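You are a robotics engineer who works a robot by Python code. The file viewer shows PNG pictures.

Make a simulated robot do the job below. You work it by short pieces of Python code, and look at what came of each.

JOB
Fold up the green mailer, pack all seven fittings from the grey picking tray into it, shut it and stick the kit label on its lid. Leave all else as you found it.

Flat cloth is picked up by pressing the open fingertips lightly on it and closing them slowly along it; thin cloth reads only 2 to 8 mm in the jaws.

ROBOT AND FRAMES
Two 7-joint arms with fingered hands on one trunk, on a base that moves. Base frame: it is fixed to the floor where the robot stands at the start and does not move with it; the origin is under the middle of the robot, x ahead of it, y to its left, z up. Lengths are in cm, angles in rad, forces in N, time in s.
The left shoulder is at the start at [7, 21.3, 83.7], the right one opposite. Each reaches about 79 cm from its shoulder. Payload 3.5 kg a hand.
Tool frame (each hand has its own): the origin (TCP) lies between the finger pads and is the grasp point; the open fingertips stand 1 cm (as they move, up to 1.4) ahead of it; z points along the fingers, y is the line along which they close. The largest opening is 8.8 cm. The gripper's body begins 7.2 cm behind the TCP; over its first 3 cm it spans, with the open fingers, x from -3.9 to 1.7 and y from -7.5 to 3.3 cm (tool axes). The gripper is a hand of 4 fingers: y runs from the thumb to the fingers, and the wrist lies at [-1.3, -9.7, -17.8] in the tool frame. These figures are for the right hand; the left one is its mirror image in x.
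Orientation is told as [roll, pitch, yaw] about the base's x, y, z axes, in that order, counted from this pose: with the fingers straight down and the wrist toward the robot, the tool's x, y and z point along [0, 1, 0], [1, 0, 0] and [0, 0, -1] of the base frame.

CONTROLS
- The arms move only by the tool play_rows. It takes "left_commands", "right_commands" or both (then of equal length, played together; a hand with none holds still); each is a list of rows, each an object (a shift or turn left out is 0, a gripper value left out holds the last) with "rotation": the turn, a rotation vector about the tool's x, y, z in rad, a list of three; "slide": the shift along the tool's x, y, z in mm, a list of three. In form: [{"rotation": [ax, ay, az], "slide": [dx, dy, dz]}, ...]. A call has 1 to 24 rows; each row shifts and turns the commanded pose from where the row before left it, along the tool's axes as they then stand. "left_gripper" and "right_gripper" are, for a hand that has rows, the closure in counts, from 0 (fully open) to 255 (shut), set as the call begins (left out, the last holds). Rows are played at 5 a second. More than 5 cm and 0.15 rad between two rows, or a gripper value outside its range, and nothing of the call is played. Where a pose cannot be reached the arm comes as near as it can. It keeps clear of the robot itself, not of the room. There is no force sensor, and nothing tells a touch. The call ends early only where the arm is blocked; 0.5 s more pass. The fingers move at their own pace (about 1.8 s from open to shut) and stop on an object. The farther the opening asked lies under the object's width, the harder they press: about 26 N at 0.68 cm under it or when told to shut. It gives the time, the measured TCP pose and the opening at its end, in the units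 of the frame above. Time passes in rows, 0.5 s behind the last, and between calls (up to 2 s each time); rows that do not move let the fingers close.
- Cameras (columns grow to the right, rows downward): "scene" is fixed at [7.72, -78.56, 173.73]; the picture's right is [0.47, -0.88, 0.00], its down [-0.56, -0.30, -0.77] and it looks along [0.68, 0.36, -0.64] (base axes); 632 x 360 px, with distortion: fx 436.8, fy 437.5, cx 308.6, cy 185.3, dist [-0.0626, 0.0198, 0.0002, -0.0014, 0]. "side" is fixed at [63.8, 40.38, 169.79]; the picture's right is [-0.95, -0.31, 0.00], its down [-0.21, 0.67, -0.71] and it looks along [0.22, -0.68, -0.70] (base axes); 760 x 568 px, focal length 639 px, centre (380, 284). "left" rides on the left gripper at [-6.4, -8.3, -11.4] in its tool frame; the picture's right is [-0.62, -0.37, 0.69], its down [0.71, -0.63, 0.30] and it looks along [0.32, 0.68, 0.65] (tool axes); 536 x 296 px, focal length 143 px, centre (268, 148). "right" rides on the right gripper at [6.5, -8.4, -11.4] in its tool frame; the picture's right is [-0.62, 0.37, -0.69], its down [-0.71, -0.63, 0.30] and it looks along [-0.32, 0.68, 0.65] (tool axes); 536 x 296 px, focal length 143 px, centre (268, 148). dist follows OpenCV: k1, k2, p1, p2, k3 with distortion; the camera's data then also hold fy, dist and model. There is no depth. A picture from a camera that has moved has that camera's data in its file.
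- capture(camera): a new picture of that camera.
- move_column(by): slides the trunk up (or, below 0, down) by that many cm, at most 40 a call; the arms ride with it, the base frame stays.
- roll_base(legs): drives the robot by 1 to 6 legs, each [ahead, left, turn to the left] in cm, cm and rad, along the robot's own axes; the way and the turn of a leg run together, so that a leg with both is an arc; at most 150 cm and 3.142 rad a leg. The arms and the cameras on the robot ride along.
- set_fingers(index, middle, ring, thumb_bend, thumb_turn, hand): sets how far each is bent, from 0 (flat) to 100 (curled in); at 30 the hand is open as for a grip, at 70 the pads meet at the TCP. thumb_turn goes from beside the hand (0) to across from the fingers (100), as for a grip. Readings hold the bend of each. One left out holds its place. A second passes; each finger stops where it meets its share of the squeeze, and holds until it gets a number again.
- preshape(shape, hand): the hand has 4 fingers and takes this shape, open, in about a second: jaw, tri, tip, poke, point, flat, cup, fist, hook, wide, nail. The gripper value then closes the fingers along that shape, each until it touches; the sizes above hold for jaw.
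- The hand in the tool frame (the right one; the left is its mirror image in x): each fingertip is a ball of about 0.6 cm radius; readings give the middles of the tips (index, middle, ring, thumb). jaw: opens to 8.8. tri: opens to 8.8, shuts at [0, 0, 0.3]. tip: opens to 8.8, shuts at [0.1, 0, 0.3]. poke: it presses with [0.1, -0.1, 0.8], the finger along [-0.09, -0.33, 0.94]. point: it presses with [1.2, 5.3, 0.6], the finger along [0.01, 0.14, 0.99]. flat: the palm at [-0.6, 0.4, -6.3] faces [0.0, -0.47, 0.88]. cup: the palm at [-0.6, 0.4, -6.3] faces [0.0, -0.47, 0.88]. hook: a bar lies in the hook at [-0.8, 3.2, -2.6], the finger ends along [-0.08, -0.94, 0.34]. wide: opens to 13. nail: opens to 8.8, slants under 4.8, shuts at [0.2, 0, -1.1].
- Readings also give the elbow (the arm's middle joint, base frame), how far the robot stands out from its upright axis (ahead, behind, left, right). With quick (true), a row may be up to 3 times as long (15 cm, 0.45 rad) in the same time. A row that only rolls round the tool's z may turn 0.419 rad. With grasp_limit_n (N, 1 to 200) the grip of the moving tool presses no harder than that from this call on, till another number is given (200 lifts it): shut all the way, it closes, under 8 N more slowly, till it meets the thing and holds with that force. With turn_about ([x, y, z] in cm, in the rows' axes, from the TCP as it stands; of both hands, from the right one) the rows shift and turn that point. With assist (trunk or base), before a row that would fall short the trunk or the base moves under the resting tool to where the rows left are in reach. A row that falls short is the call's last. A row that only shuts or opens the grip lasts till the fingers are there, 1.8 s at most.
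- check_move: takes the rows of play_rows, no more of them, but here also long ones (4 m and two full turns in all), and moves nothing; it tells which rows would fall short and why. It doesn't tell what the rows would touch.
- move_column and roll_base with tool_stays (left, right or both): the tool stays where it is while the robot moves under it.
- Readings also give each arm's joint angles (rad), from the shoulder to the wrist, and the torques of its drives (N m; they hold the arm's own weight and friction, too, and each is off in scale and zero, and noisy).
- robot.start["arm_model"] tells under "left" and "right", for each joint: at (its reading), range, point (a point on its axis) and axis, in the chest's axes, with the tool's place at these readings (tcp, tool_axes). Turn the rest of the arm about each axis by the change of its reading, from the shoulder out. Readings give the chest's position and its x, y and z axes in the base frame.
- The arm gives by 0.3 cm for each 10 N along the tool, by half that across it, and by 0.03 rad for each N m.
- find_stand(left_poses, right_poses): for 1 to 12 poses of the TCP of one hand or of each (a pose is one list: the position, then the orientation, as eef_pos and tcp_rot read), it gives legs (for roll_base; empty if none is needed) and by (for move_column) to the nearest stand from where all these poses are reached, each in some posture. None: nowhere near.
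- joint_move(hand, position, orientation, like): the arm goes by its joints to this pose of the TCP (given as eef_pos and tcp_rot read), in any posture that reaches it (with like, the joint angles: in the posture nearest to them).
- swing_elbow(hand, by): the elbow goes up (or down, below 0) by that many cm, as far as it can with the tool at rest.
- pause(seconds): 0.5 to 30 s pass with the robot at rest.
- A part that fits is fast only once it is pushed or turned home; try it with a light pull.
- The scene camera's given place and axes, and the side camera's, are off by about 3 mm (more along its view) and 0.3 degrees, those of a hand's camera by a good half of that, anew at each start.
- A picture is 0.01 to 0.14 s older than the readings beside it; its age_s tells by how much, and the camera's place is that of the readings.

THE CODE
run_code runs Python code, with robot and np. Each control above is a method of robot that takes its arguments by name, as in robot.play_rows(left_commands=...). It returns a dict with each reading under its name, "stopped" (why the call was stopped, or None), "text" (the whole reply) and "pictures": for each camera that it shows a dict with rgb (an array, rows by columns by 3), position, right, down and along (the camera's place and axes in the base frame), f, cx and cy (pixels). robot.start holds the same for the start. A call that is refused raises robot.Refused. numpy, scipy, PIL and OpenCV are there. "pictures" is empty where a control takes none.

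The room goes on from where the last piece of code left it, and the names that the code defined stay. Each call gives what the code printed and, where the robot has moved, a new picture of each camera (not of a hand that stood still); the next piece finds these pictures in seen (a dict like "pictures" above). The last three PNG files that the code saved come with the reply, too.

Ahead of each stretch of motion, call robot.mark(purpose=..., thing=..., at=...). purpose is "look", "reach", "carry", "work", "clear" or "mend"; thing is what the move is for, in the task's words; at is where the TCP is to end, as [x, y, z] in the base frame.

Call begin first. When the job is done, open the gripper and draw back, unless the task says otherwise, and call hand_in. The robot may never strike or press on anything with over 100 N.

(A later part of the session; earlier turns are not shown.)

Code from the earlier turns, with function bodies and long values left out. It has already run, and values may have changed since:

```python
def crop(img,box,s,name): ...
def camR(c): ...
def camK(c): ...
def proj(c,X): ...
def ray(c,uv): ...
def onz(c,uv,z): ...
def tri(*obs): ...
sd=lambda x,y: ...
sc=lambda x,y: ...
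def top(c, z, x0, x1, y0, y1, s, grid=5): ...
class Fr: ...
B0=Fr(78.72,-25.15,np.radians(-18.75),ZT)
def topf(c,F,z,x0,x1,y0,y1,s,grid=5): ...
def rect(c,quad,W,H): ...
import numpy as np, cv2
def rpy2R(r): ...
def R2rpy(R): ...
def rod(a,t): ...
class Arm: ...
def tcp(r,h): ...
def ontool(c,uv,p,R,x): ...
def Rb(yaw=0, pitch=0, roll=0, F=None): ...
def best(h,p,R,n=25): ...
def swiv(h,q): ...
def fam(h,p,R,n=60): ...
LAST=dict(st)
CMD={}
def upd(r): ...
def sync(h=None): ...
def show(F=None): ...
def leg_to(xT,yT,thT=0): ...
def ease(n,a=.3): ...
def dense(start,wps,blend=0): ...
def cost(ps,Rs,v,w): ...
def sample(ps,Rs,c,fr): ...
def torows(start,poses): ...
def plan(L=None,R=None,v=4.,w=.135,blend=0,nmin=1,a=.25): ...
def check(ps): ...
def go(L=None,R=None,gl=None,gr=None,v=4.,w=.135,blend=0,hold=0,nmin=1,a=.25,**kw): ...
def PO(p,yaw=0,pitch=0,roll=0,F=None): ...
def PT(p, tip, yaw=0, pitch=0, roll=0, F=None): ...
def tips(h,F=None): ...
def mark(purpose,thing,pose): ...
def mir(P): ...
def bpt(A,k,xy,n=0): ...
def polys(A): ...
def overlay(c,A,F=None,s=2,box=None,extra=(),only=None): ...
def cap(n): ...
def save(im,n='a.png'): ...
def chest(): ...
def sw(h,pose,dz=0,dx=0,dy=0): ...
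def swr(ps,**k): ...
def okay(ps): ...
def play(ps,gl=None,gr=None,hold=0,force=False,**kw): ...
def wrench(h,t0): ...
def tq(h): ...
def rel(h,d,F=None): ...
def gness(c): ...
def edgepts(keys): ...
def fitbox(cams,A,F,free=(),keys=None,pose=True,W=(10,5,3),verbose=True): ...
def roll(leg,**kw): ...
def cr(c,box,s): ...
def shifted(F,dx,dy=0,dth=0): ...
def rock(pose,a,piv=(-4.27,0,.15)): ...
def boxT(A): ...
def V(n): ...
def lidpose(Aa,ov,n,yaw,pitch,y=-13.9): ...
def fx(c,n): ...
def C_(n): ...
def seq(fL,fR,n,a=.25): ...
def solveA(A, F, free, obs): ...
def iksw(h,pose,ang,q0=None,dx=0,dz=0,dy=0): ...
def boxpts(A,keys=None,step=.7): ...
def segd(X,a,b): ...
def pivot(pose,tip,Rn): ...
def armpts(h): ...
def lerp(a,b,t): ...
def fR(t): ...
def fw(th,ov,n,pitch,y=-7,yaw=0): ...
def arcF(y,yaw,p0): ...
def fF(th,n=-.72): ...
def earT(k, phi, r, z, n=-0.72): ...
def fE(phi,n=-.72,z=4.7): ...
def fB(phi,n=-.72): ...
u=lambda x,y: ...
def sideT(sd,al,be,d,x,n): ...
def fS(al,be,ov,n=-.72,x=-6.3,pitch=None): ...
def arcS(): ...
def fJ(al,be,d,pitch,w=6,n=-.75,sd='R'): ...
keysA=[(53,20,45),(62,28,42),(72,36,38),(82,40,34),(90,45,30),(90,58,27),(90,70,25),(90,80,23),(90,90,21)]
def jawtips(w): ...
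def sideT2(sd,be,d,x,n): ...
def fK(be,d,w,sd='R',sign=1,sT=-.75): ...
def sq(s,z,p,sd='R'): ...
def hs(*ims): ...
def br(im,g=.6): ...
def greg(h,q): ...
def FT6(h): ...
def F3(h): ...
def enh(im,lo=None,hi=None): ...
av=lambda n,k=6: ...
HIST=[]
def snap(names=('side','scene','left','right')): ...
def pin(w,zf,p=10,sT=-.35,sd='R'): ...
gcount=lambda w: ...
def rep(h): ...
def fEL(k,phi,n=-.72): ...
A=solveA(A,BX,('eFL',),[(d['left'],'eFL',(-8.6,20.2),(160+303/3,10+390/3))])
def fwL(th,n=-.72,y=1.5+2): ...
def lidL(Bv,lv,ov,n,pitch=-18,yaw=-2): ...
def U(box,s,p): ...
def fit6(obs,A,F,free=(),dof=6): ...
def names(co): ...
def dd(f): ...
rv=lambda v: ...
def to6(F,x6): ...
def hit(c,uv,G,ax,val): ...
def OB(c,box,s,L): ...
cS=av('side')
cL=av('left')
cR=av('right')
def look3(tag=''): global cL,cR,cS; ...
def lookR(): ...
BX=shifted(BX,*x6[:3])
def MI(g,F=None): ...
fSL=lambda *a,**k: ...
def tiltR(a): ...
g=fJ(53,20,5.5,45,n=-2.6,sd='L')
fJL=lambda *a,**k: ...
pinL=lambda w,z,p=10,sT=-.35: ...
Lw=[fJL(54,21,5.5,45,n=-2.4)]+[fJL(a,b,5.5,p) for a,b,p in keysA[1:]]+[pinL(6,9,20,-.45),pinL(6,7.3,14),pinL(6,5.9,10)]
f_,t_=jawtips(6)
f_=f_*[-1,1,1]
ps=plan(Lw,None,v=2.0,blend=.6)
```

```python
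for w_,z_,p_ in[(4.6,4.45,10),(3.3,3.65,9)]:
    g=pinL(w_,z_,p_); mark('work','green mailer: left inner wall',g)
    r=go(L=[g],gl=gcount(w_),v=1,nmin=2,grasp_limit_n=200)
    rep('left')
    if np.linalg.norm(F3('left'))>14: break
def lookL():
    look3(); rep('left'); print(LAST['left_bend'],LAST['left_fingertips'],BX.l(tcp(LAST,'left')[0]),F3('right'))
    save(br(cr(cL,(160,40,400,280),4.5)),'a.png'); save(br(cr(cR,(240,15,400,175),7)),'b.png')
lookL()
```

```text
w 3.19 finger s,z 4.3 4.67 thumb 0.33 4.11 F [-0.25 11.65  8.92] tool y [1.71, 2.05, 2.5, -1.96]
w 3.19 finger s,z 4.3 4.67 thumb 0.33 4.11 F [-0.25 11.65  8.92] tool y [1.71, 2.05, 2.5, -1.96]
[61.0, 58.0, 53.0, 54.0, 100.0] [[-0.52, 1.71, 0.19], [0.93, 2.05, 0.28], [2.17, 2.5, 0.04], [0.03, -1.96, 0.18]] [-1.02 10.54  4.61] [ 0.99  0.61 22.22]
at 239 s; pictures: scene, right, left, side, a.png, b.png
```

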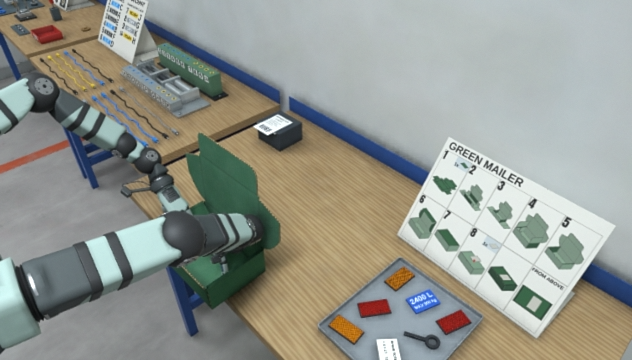

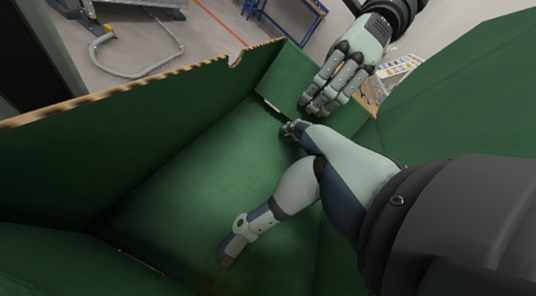

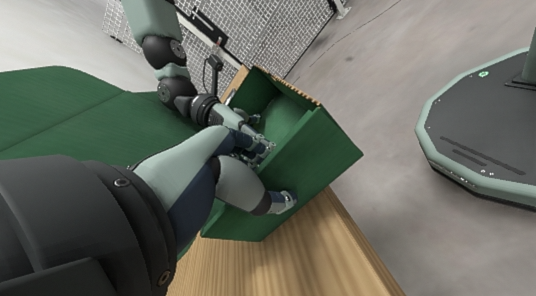

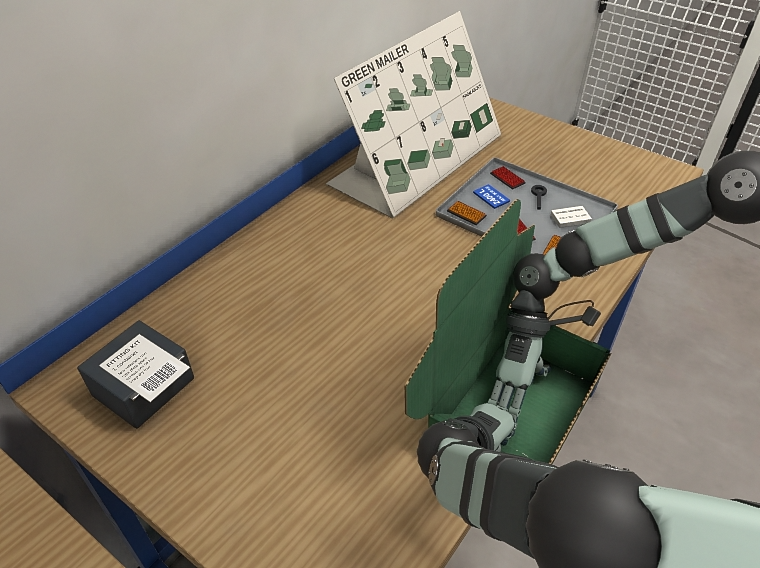

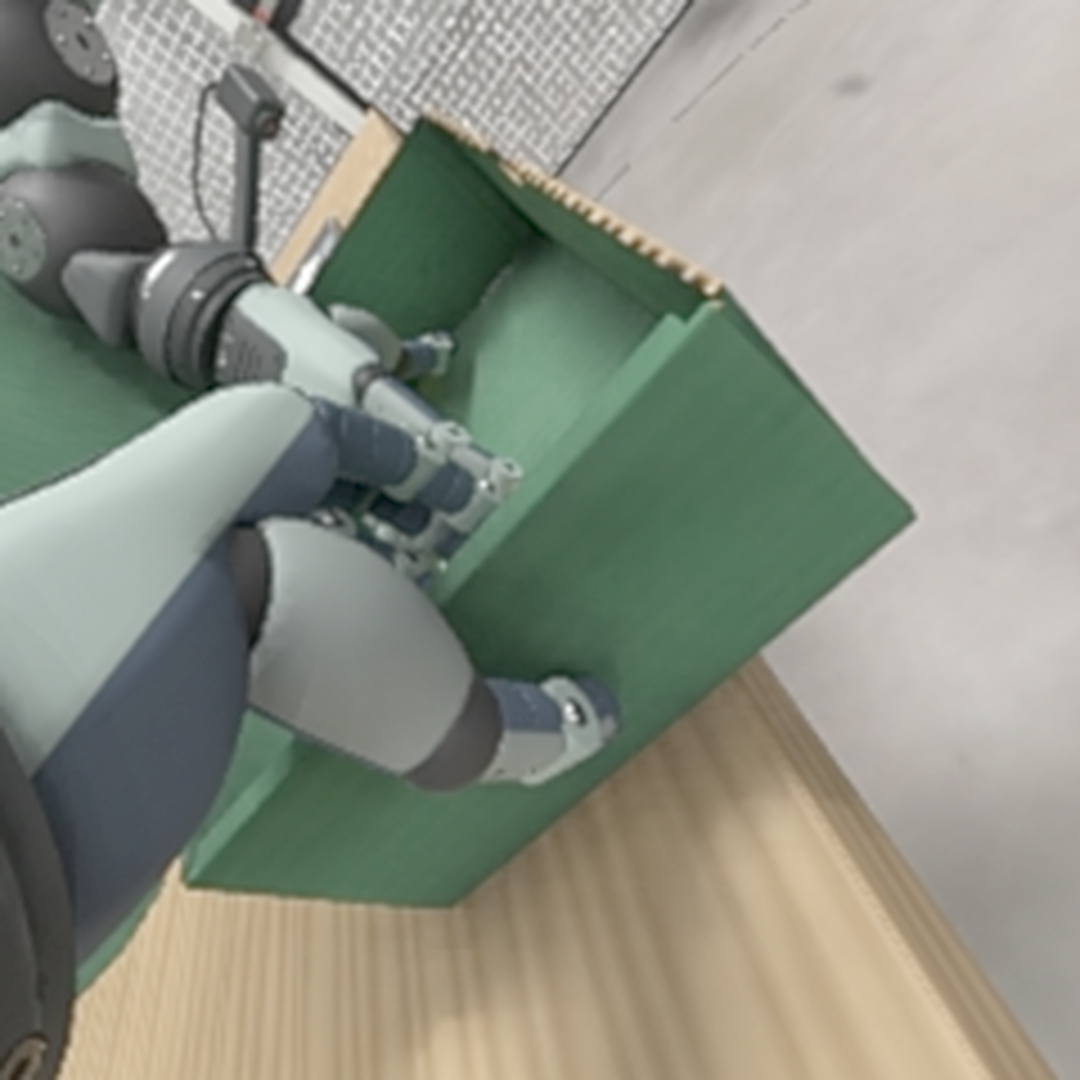

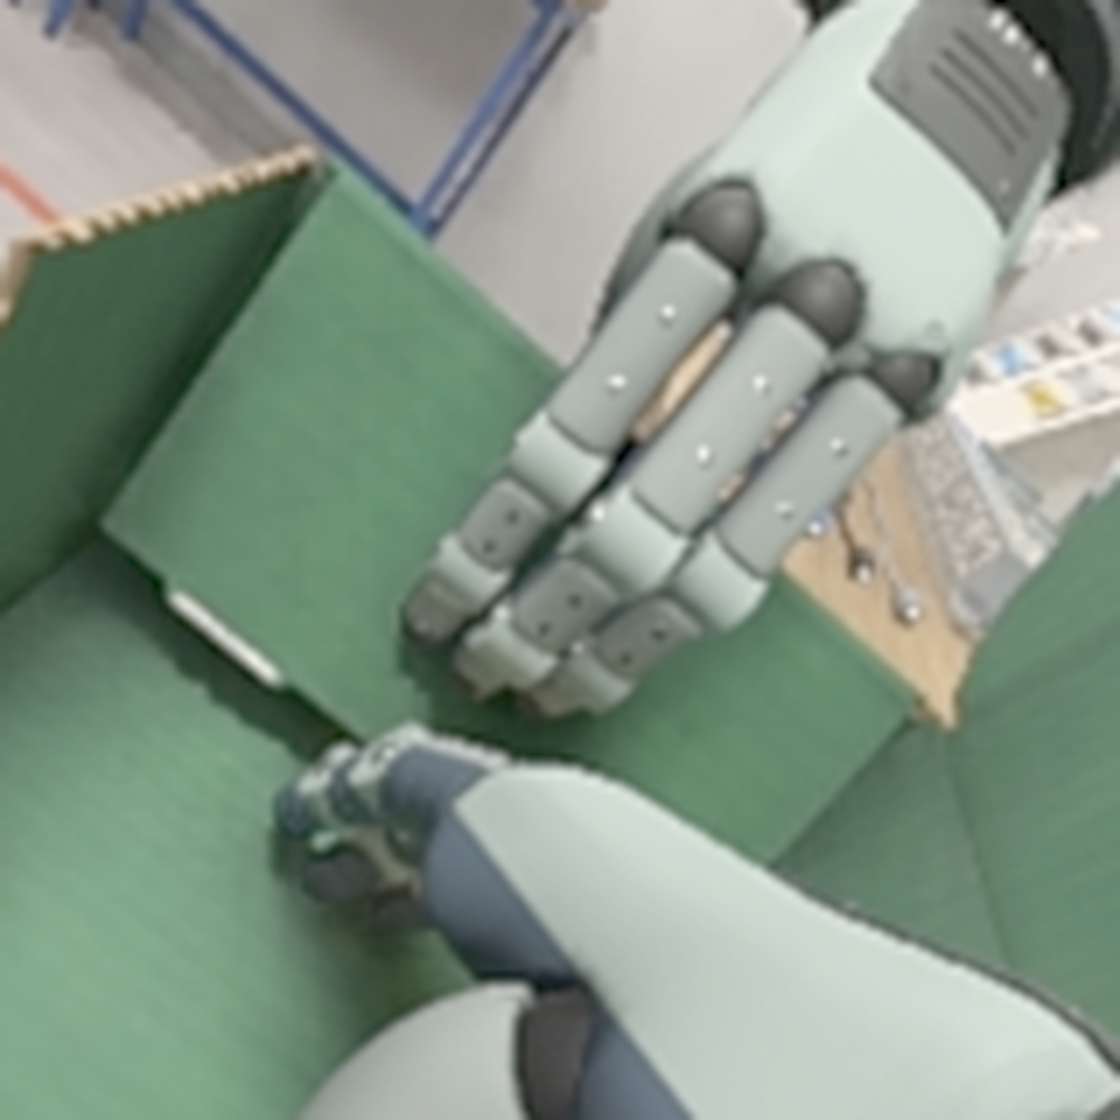

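```python
obs=OB(cL,(160,40),4.5,[('base',(-8.3,12.85),(915,515)),('base',(8.3,12.85),(455,905)),('oL',(8.3,20.75),(187,884)),('oL',(-8.3,20.75),(722,308)),('F',(-16.03,12.58),(722,290)),('F',(-16.03,-12.58),(425,113))])
obs+=OB(cR,(240,15),7,[('iL',(-7.6,29.03),(100,527)),('F',(-16.03,12.58),(312,152)),('iL',(7.9,21.4),(917,705)),('iL',(-7.9,21.4),(338,178))])
obs+=OB(cS,(0,0),1,[('F',(-16.03,-12.58),(610.5,353))])
A2,x6=fit6(obs,dict(A,sL=75,iL=75),BX,('F','oL','sL','iL'),dof=4)
Fn=shifted(BX,*x6[:3]); print(B0.l(Fn.w([0,0,0])),np.degrees(Fn.th-B0.th)); print(tips('left',Fn),tips('right',Fn)); show(Fn)
save(br(overlay(cS,A2,Fn,3.2,(360,190,660,568))),'a.png')
save(br(overlay(cL,A2,Fn,4.5,(160,40,400,280))),'b.png')
save(br(overlay(cR,A2,Fn,2.5,(0,0,536,296))),'c.png')
```

```text
dx,dy,dth,dz,ry,rx [ 0.22 -1.04  0.18 -0.21] {'F': np.float64(87.3), 'oL': np.float64(88.6), 'sL': np.float64(100.9), 'iL': np.float64(42.3)}
res [ 1.6 -1.1 -0.  -0.8  0.6  0.5 -0.8 -0.3  0.3 -0.4  0.8 -1.3  1.7 -0.3  0.7  1.1  0.1  0.4  0.5  0.8 -1.4 -0.2]
[-18.36  -1.05   0.  ] 1.8307833419696091
[[-1.71  9.86  4.7 ]
 [-0.26  9.52  4.67]
 [ 0.98  9.12  4.98]
 [-1.18 13.49  4.11]] [[-1.39  5.1   1.55]
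 [ 0.01  4.52  0.97]
 [ 1.42  5.25  1.11]
 [-0.8  -8.97  1.55]]
l [-1.2  11.58  4.61] rpy [  0.2  -9.3 -89.7] w 3.19  err [-0.12  0.26  0.34] [ 0.7 -0.2  0.5] q [ 1.71  0.47  0.54  1.44 -0.2  -0.54 -1.77]
r [-1.13 -1.94  0.31] rpy [16.2 -0.2 90.4] w 12.9  err [0.3  0.22 0.97] [ 2.6 -0.8 -0.2] q [ 1.49  0.11  0.57  0.91 -0.1  -0.91 -1.5 ]
 base [-69.78  -0.33] 0.9 chest 41.0 stopped None t 238.3
at 239 s; pictures: a.png, b.png, c.png
```

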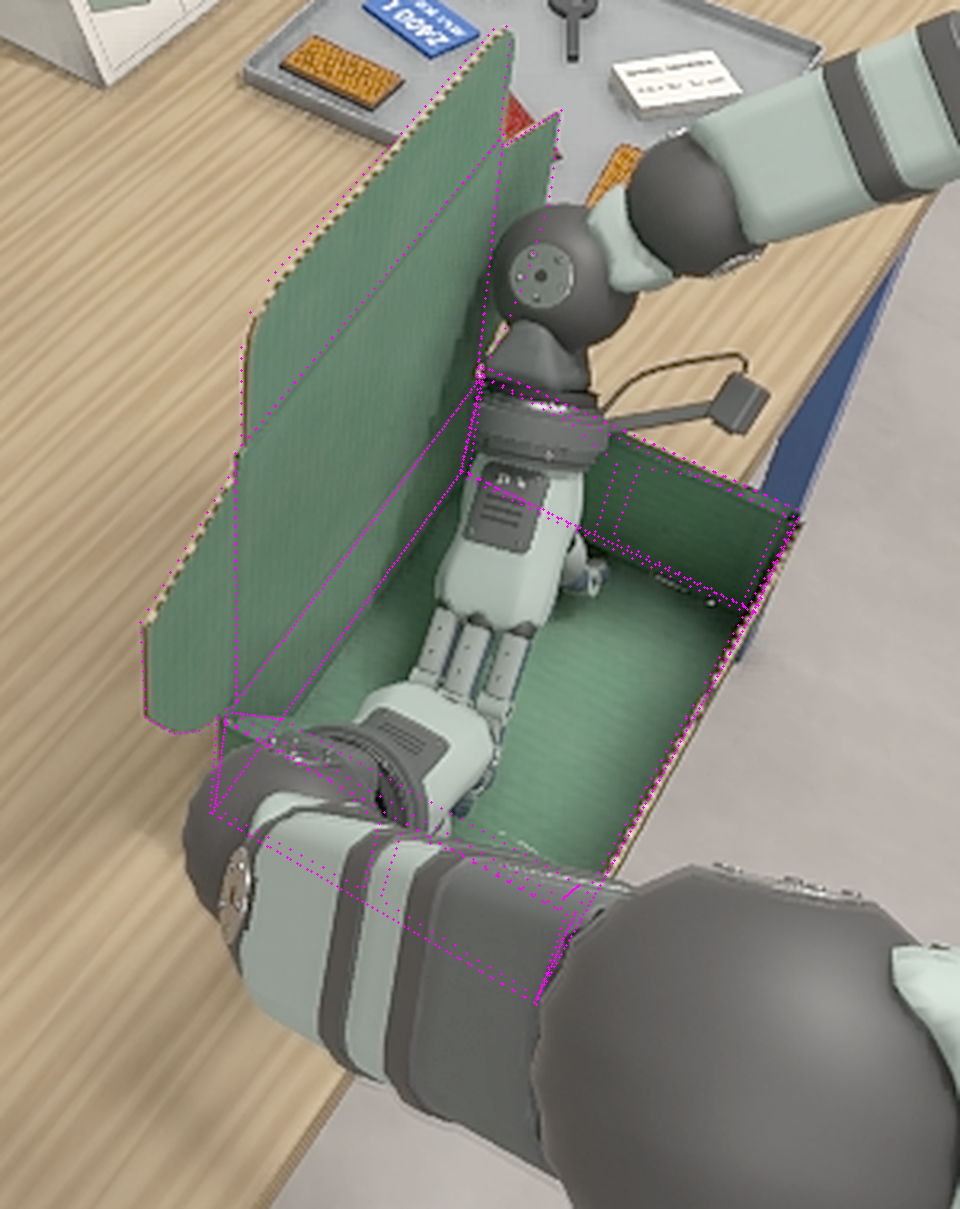

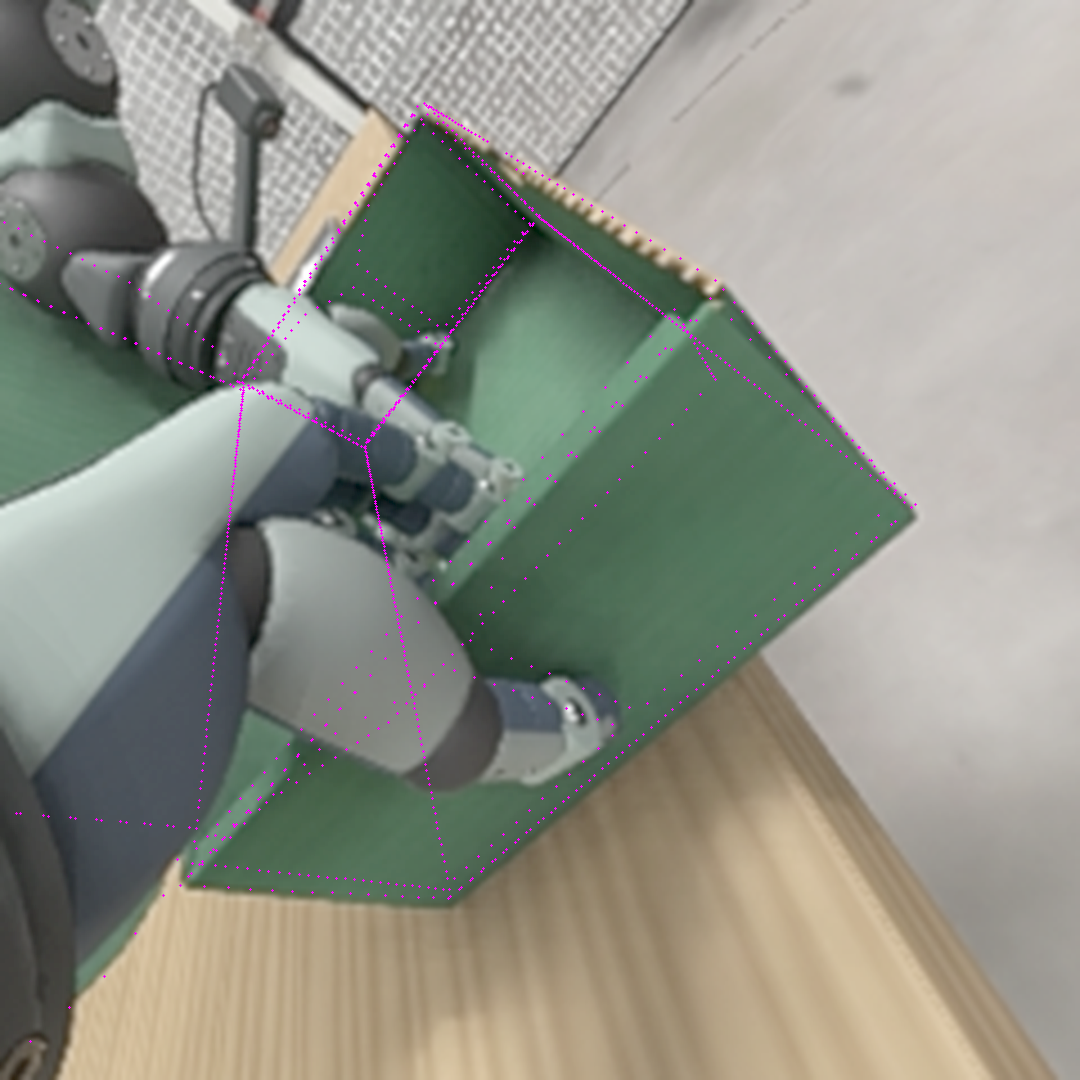

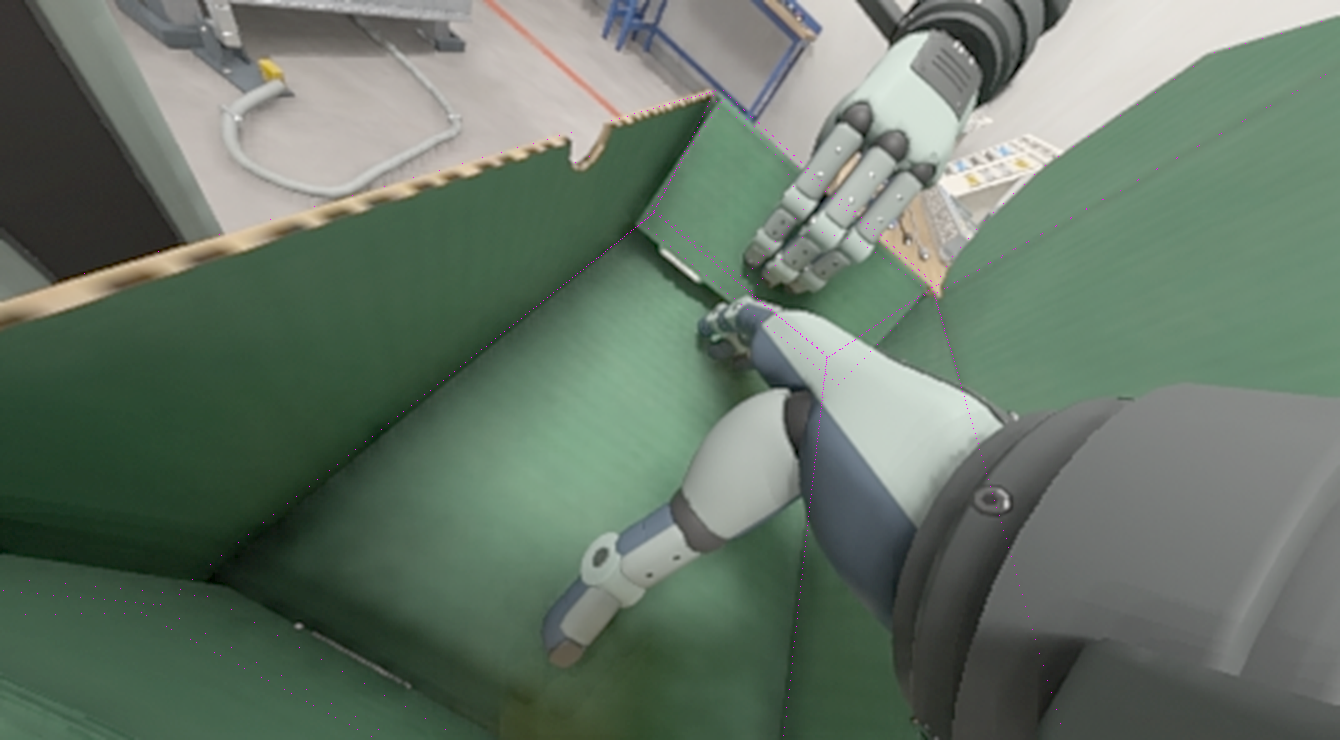

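```python
def dots(c,P,box,s,col=(255,0,255),im=None):
    im=br(cr(c,box,s)).copy() if im is None else im
    for q in proj(c,np.atleast_2d(P)): cv2.circle(im,(int((q[0]-box[0])*s),int((q[1]-box[1])*s)),3,col,-1)
    return im
rr=upd(robot.capture(camera='right')); print(LAST['left_fingertips'],LAST['left_bend'],LAST['left_grip_width'],F3('left'))
P=Fn.w(tips('left',Fn))
cR=av('right',10)
save(dots(cR,P,(280,50,360,130),13),'a.png')
save(dots(cL,P,(220,110,310,230),9),'b.png')
for be in(135,143,150,158):
    print(be,[proj(c,Fn.w(bpt(dict(A2,sL=be/2,iL=be/2),'iL',(-4.3,29.2))))[0].round(1) for c in(cS,cR)])
print(U((360,190),3.2,(520,843)),U((240,15),7,(225,640)))
```

```text
[[-0.52, 1.71, 0.19], [0.93, 2.05, 0.28], [2.17, 2.5, 0.04], [0.03, -1.96, 0.18]] [61.0, 58.0, 53.0, 54.0, 100.0] 3.19 [-0.25 11.65  8.92]
135 [array([523.6, 446.6]), array([276.6, 101.4])]
143 [array([520.4, 453.5]), array([275.5, 103.2])]
150 [array([517.4, 459.6]), array([275.2, 103.9])]
158 [array([513.9, 466.4]), array([275.4, 103.9])]
[522.5  453.44] [272.14 106.43]
at 239 s; pictures: a.png, b.png
```

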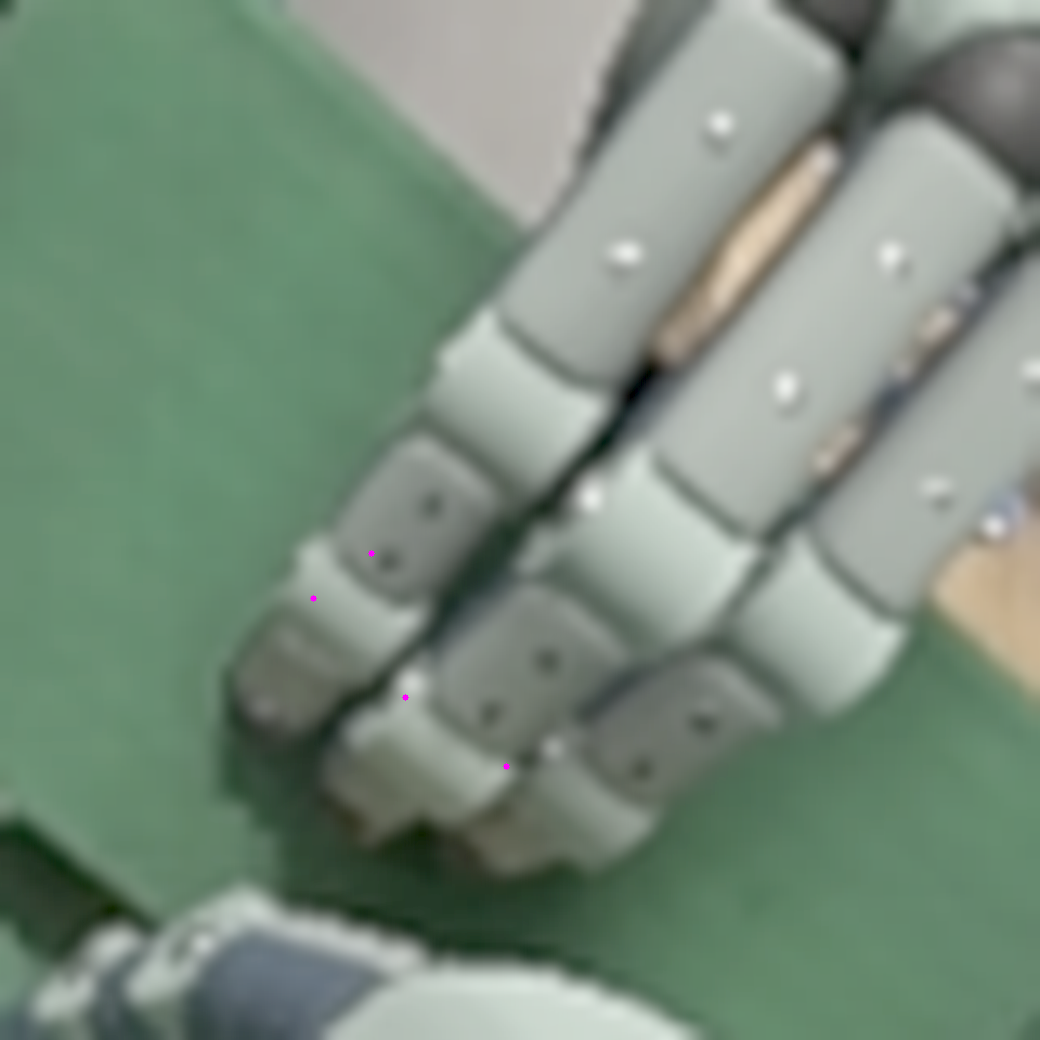

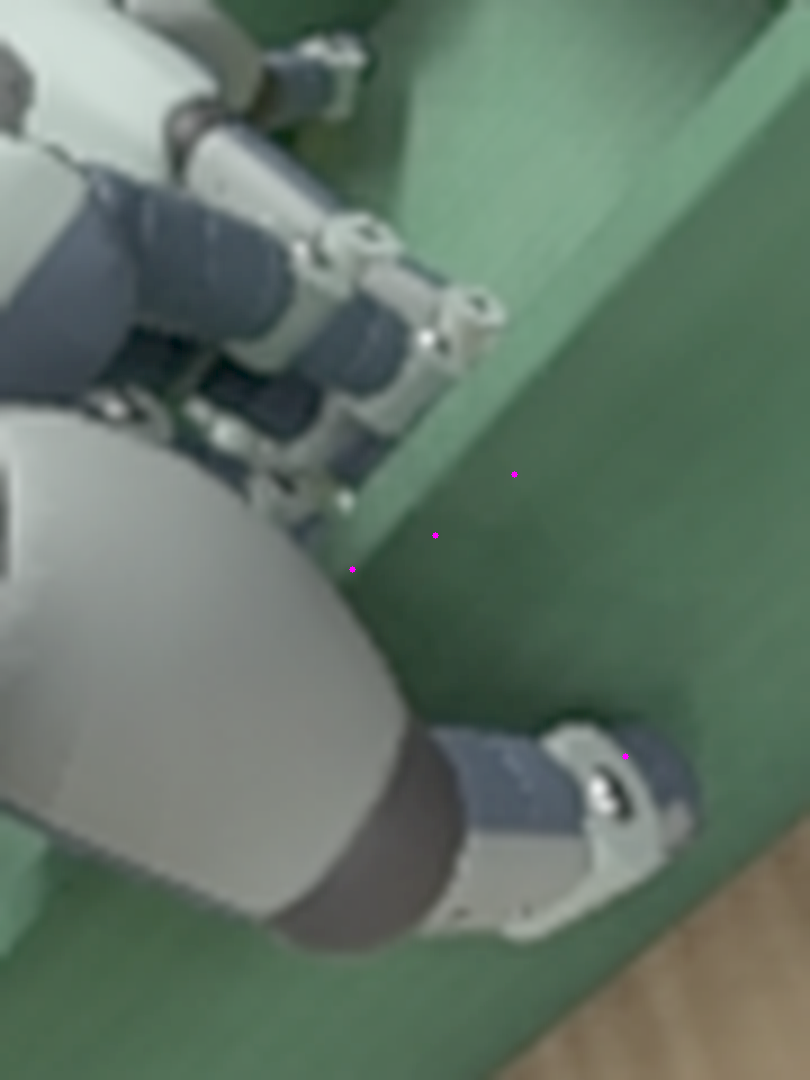

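```python
h=HIST[-2]; print(h['t'],h['right'].keys())
# left hand pose at that time from its camera pose
Rl=h['left']; Rn=cL
def campose(c): return np.array(c['position'],float),np.c_[c['right'],c['down'],c['along']]
p1,R1=campose(Rl); p2,R2=campose(Rn); pT,RT=tcp(LAST,'left')
RT1=R1@R2.T@RT; pT1=p1+R1@R2.T@(pT-p2)
P1=np.array([pT1+RT1@np.array(t) for t in[(-.5,3.6,.25),(.9,3.71,.3),(2.3,3.59,0),(0,-4.06,.2)]])
print(BX.l(P1))
save(dots(h['right'],P1,(280,50,360,130),13),'a.png')
save(dots(h['left'],P1,(220,110,310,230),9),'b.png')
save(hs(enh(cr(cR,(270,25,310,65),16)),enh(cr(cR,(355,95,395,135),16))),'c.png')
```

```text
237.4 dict_keys(['position', 'right', 'down', 'along', 'f', 'cx', 'cy', 'age_s', 'rgb'])
[[-1.45  6.51  6.09]
 [-0.04  6.41  6.06]
 [ 1.35  6.59  6.34]
 [-1.03 14.08  4.88]]
at 239 s; pictures: a.png, b.png, c.png
```

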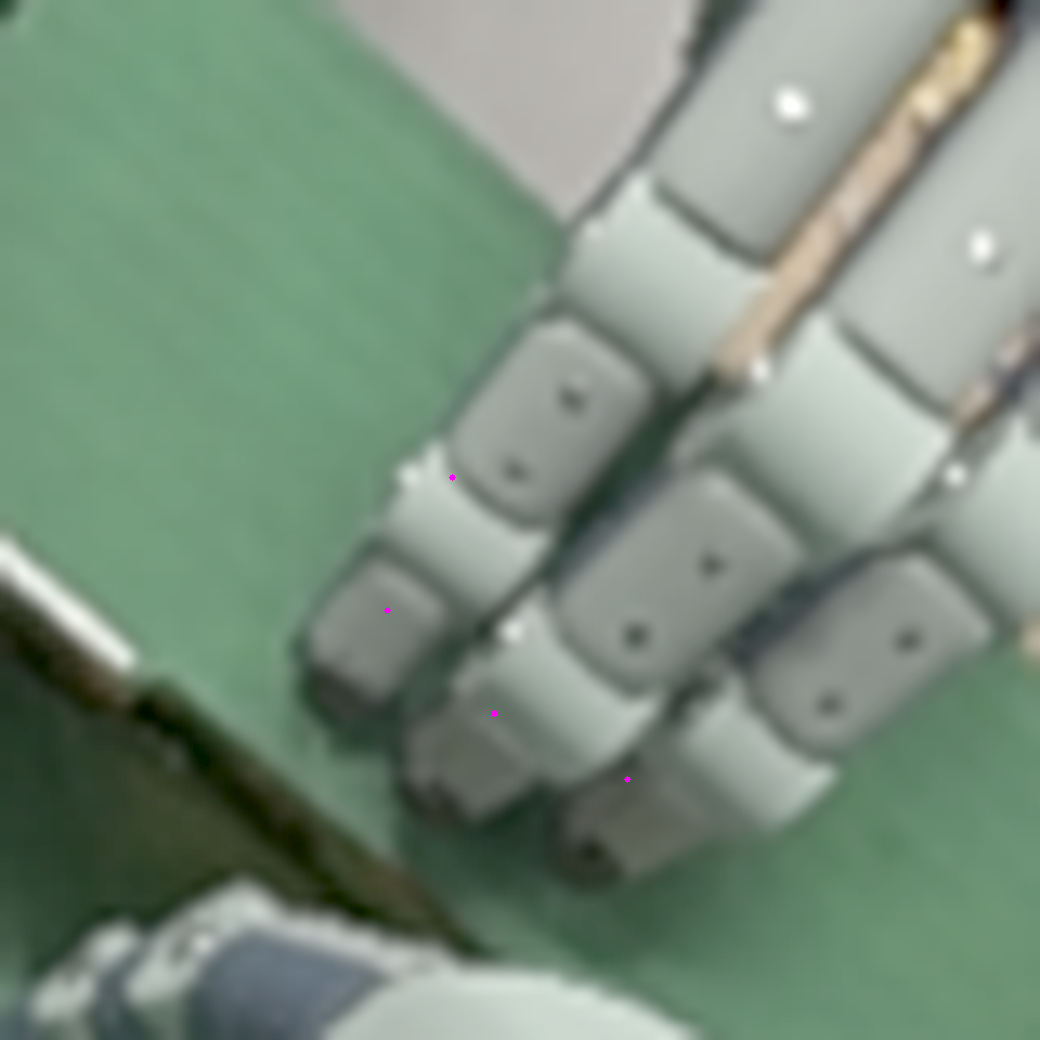

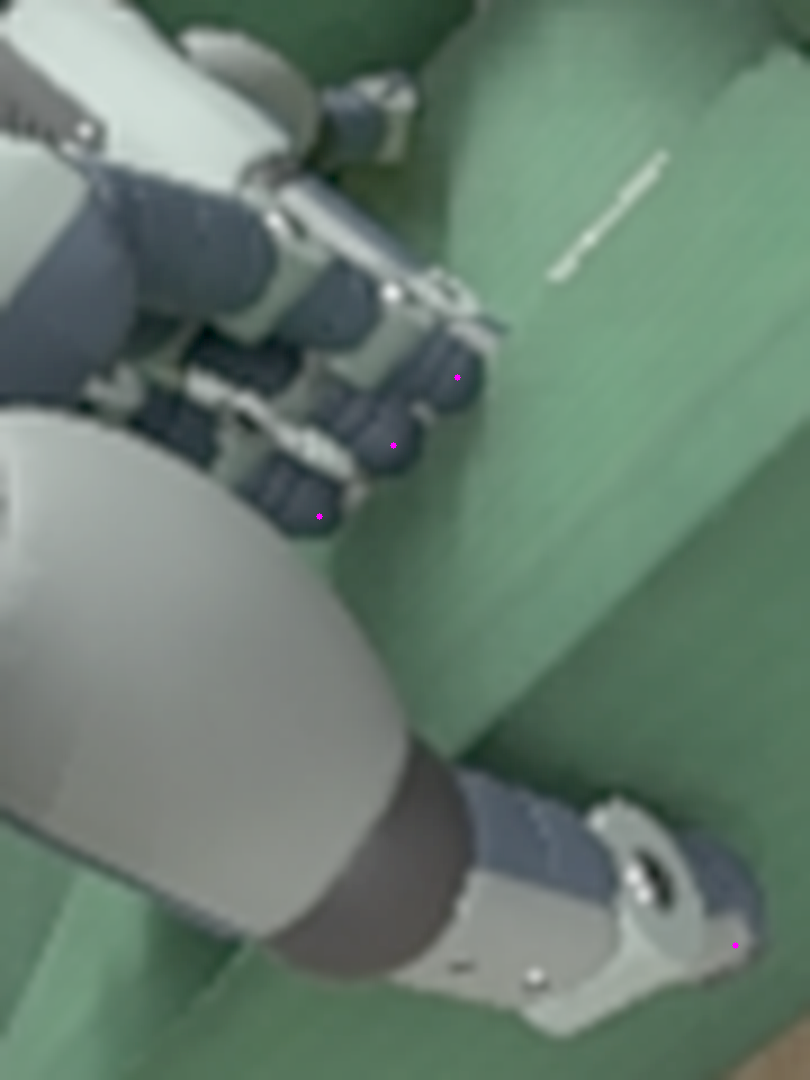

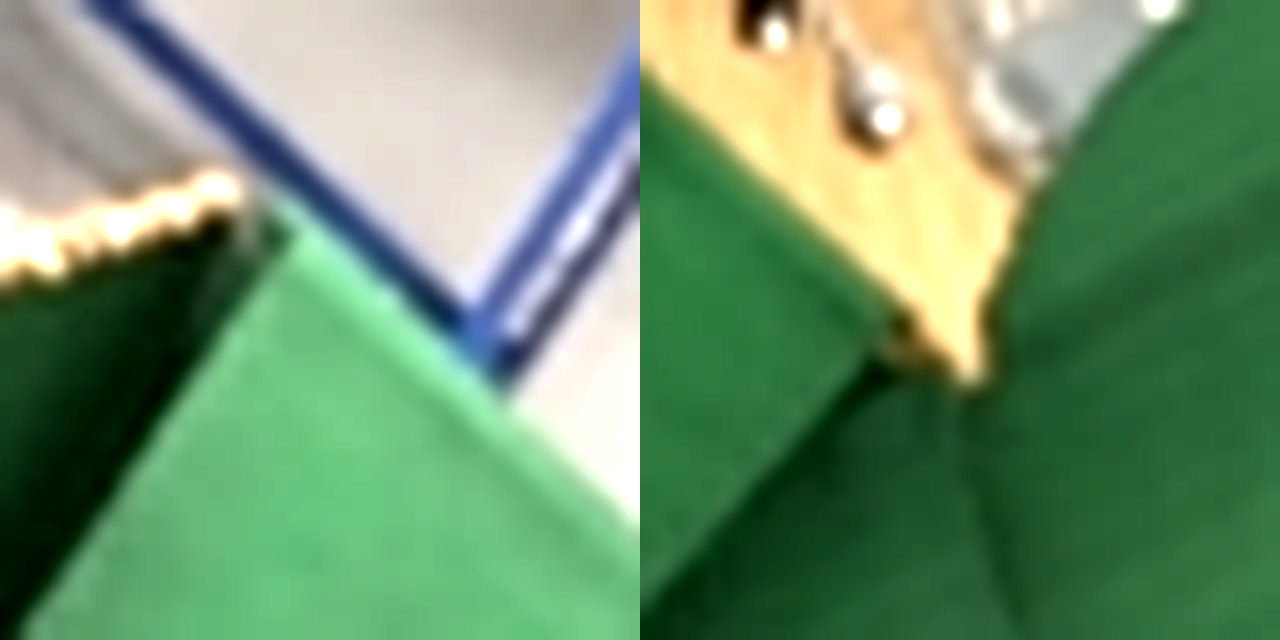

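```python
BX=Fn
g=sq(.75,3.4,8,'L'); gR=PO((-1.6,-2.8,2.6),90,-2.5)
mark('work','green mailer: left inner wall',g)
ps=plan([CMD['left'],lerp(CMD['left'],g,.5) if 0 else g],[gR],v=.6,w=.09,nmin=4)
print(len(ps['left']))
r=play(ps,gl=gcount(2.2))
lookL(); show(BX)
```

```text
7
w 2.32 finger s,z 3.16 3.73 thumb -0.19 3.16 F [-0.47 -1.7   7.2 ] tool y [1.58, 1.75, 1.55, -1.65]
[61.0, 61.0, 61.0, 59.0, 100.0] [[-0.5, 1.58, 0.26], [0.91, 1.75, 0.17], [2.21, 1.55, 0.03], [-0.03, -1.65, 0.24]] [-0.91 11.37  3.64] [-0.33  0.23  0.06]
l [-0.91 11.37  3.64] rpy [  0.1  -8.5 -89.9] w 2.32  err [-0.01 -0.66  0.24] [-0.5 -0.1  0.1] q [ 1.7   0.46  0.53  1.42 -0.2  -0.54 -1.77]
r [-1.58 -2.86  2.35] rpy [ 0.2  2.8 89.7] w 12.89  err [ 0.02 -0.06 -0.25] [-0.3  0.2 -0.3] q [ 1.75  0.17  0.47  1.4  -0.11 -0.43 -1.61]
 base [-69.77  -0.34] 0.9 chest 40.9 stopped None t 241.5
at 242 s; pictures: scene, right, left, side, a.png, b.png
```

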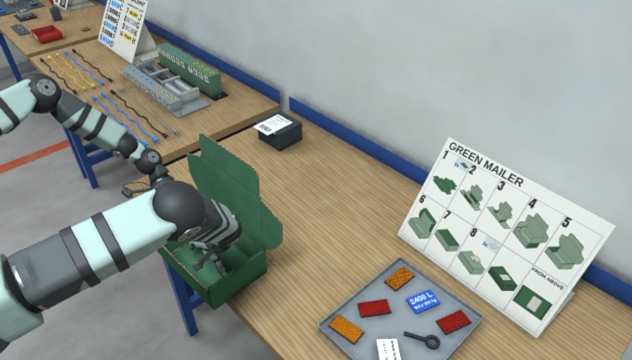

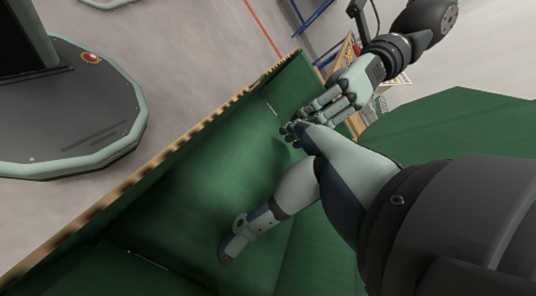

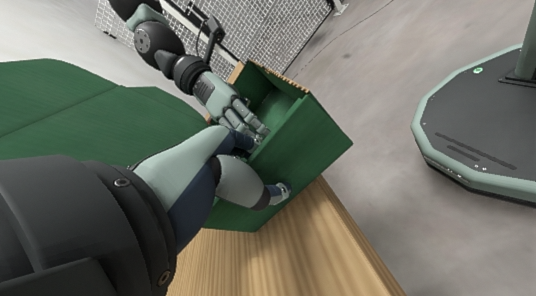

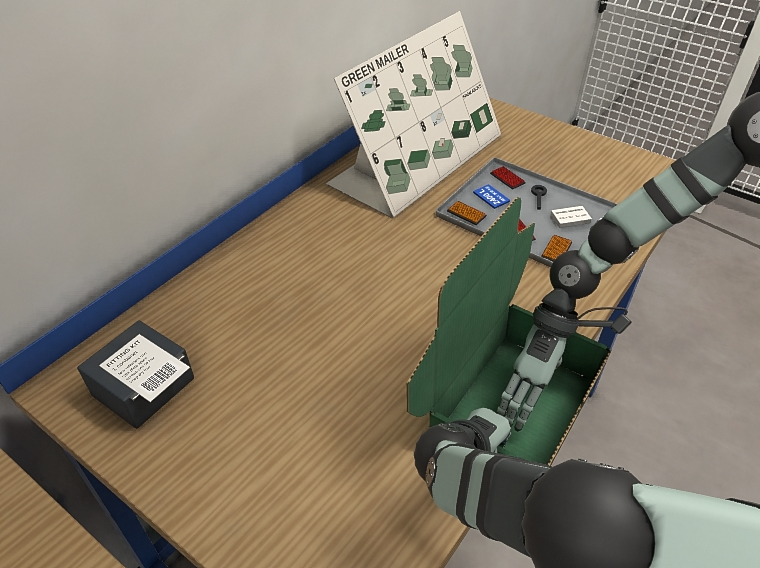

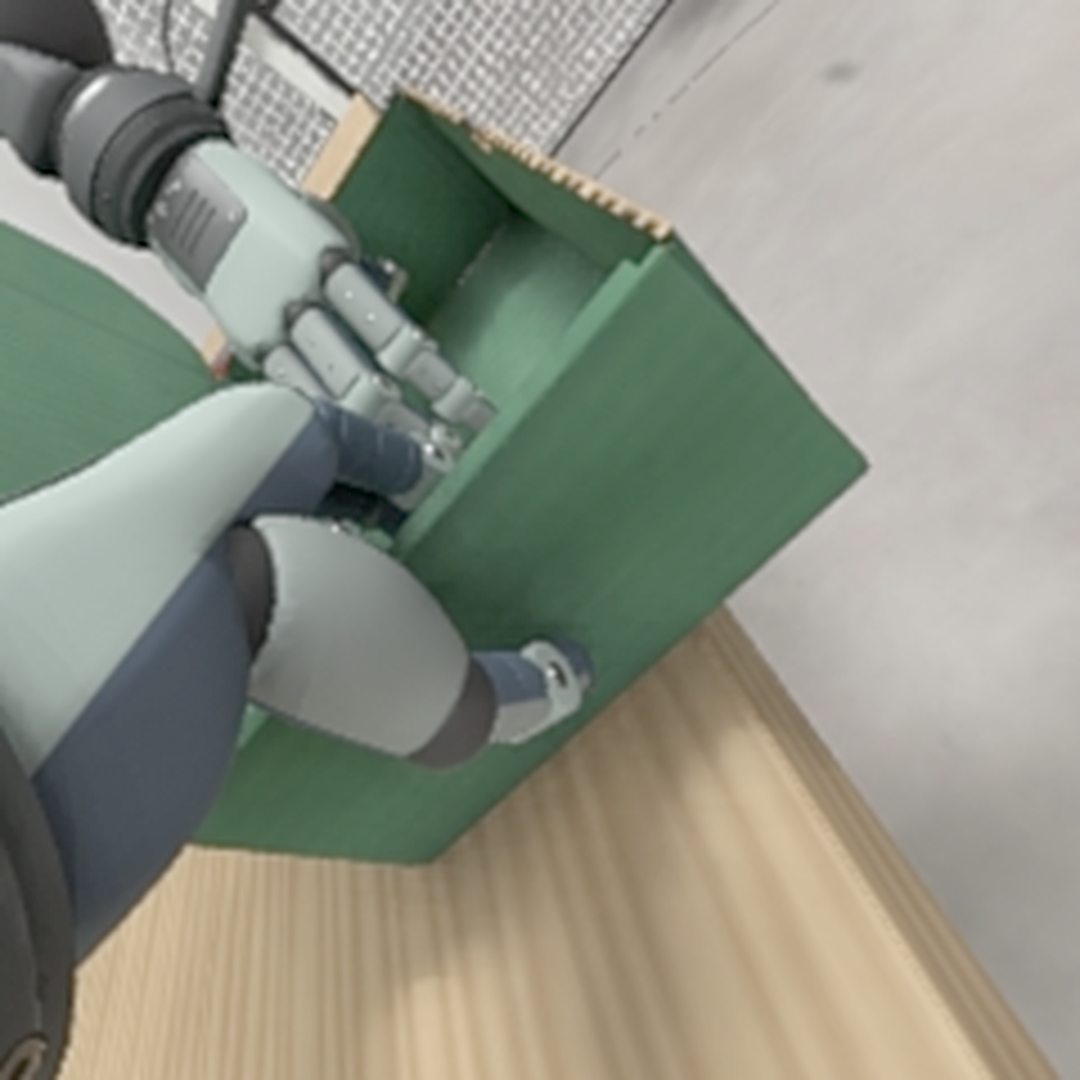

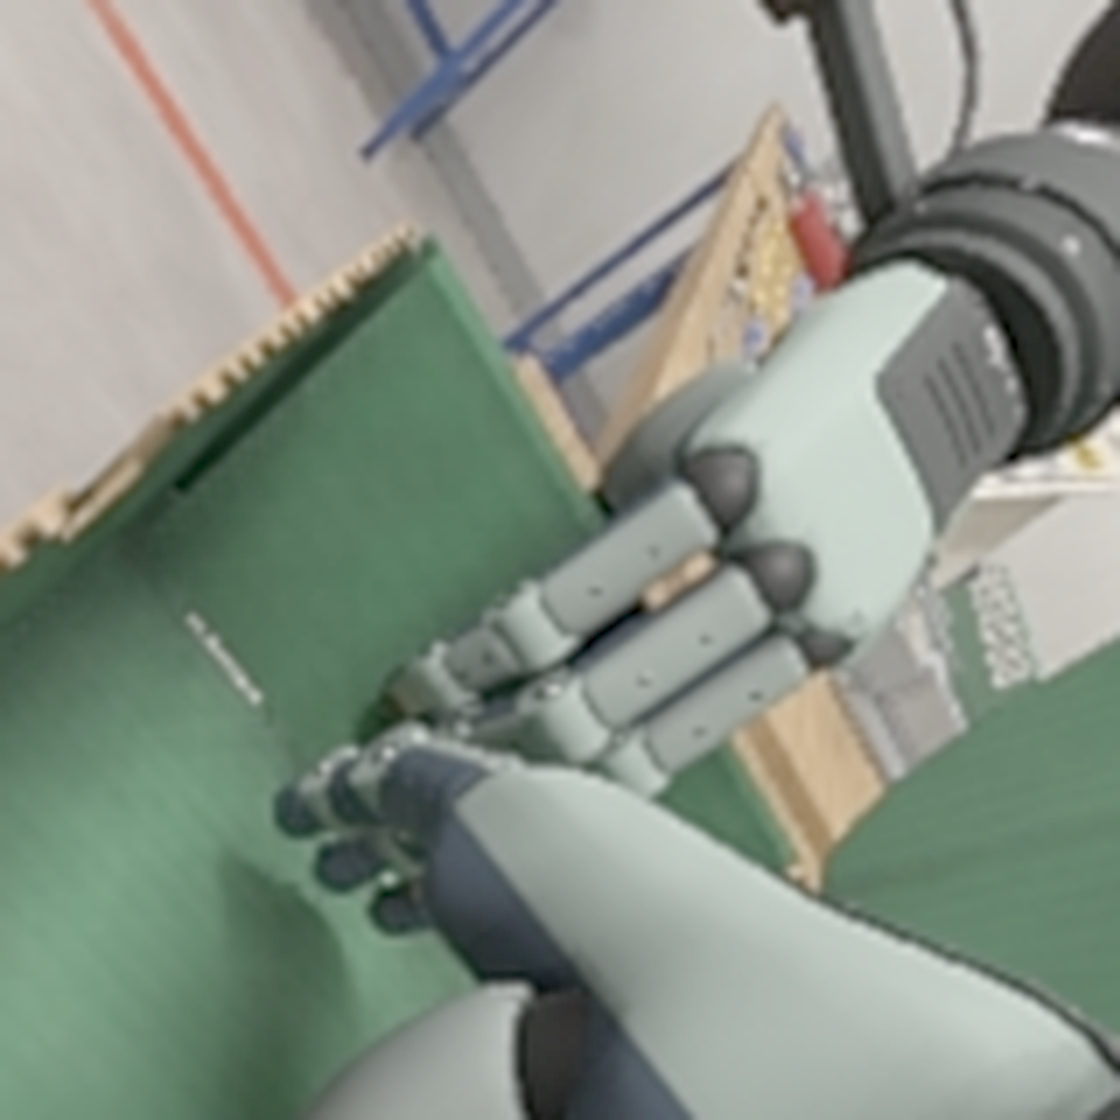

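```python
print(r['text'][:700]); print([ (BX.l(a[0]).round(2)) for a in ps['left']])
print(FT6('left'))
obs=OB(cL,(160,40),4.5,[('base',(-8.3,12.85),(868,465)),('base',(8.3,12.85),(430,863)),('oL',(-8.3,20.75),(667,250)),('F',(-16.03,12.58),(672,233)),('F',(-16.03,-12.58),(400,92))])
obs+=OB(cR,(240,15),7,[('F',(-16.03,12.58),(412,230)),('iL',(7.9,21.4),(783,870)),('iL',(-7.9,21.4),(428,255)),('iL',(-4.2,29.2),(222,657))])
obs+=OB(cS,(0,0),1,[('F',(-16.03,-12.58),(610.5,352))])
A2,x6=fit6(obs,dict(A,sL=95,iL=65),BX,('F','oL','sL','iL'),dof=4)
Fn=shifted(BX,*x6[:3]); print(tips('left',Fn))
save(br(overlay(cS,A2,Fn,3.2,(360,190,660,568))),'a.png')
save(br(overlay(cR,A2,Fn,7,(240,15,400,175))),'b.png')
```

```text
clock: 241.5
left_eef_pos: [63.44, -9.1, 89.54]
left_tcp_rot: [0.001, -0.148, -1.864]
left_grip_width: 2.32
left_shape: jaw
left_bend: [61.0, 61.0, 61.0, 59.0, 100.0]
left_fingertips: [[-0.5, 1.58, 0.26], [0.91, 1.75, 0.17], [2.21, 1.55, 0.03], [-0.03, -1.65, 0.24]]
left_joint angles: [1.7, 0.459, 0.532, 1.419, -0.199, -0.538, -1.775]
left_joint torques: [12.12, 0.2, 1.67, -1.69, 0.3, 0.24, -0.06]
left_elbow: [55.78, 17.6, 127.8]
right_eef_pos: [58.66, -22.52, 88.25]
right_tcp_rot: [0.003, 0.049, 1.27]
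right_grip_width: 12.89
right_shape: wide
right_bend: [13.0, 15.0, 12.0, 0.0, 100.0]
right_fingertips: [[0.54, 7.05, -1.11], [-0.87, 7.06, -1.08], [-2.33, 7.06, -1.38], [0.07, -7.03, -1.29]]
r
[array([-1.07, 11.37,  4.21]), array([-1.04, 11.49,  4.06]), array([-1.01, 11.62,  3.91]), array([-0.98, 11.74,  3.76]), array([-0.94, 11.86,  3.61]), array([-0.91, 11.98,  3.46]), array([-0.9 , 12.03,  3.4 ])]
(array([-0.41, -1.62,  7.07]), array([-6.07,  1.12,  0.03]))
dx,dy,dth,dz,ry,rx [ 0.12 -0.5   0.43 -0.29] {'F': np.float64(86.9), 'oL': np.float64(88.2), 'sL': np.float64(121.8), 'iL': np.float64(45.0)}
res [ 1.7 -0.6  0.3 -0.5  0.1  0.1  0.3 -0.6  1.2 -1.7  1.   0.9  0.1  0.2  0.3  3.4  2.1  0.5 -1.3 -1.7]
[[-1.45 10.28  3.62]
 [-0.04 10.12  3.73]
 [ 1.26 10.33  3.84]
 [-0.96 13.47  3.16]]
at 242 s; pictures: a.png, b.png
```

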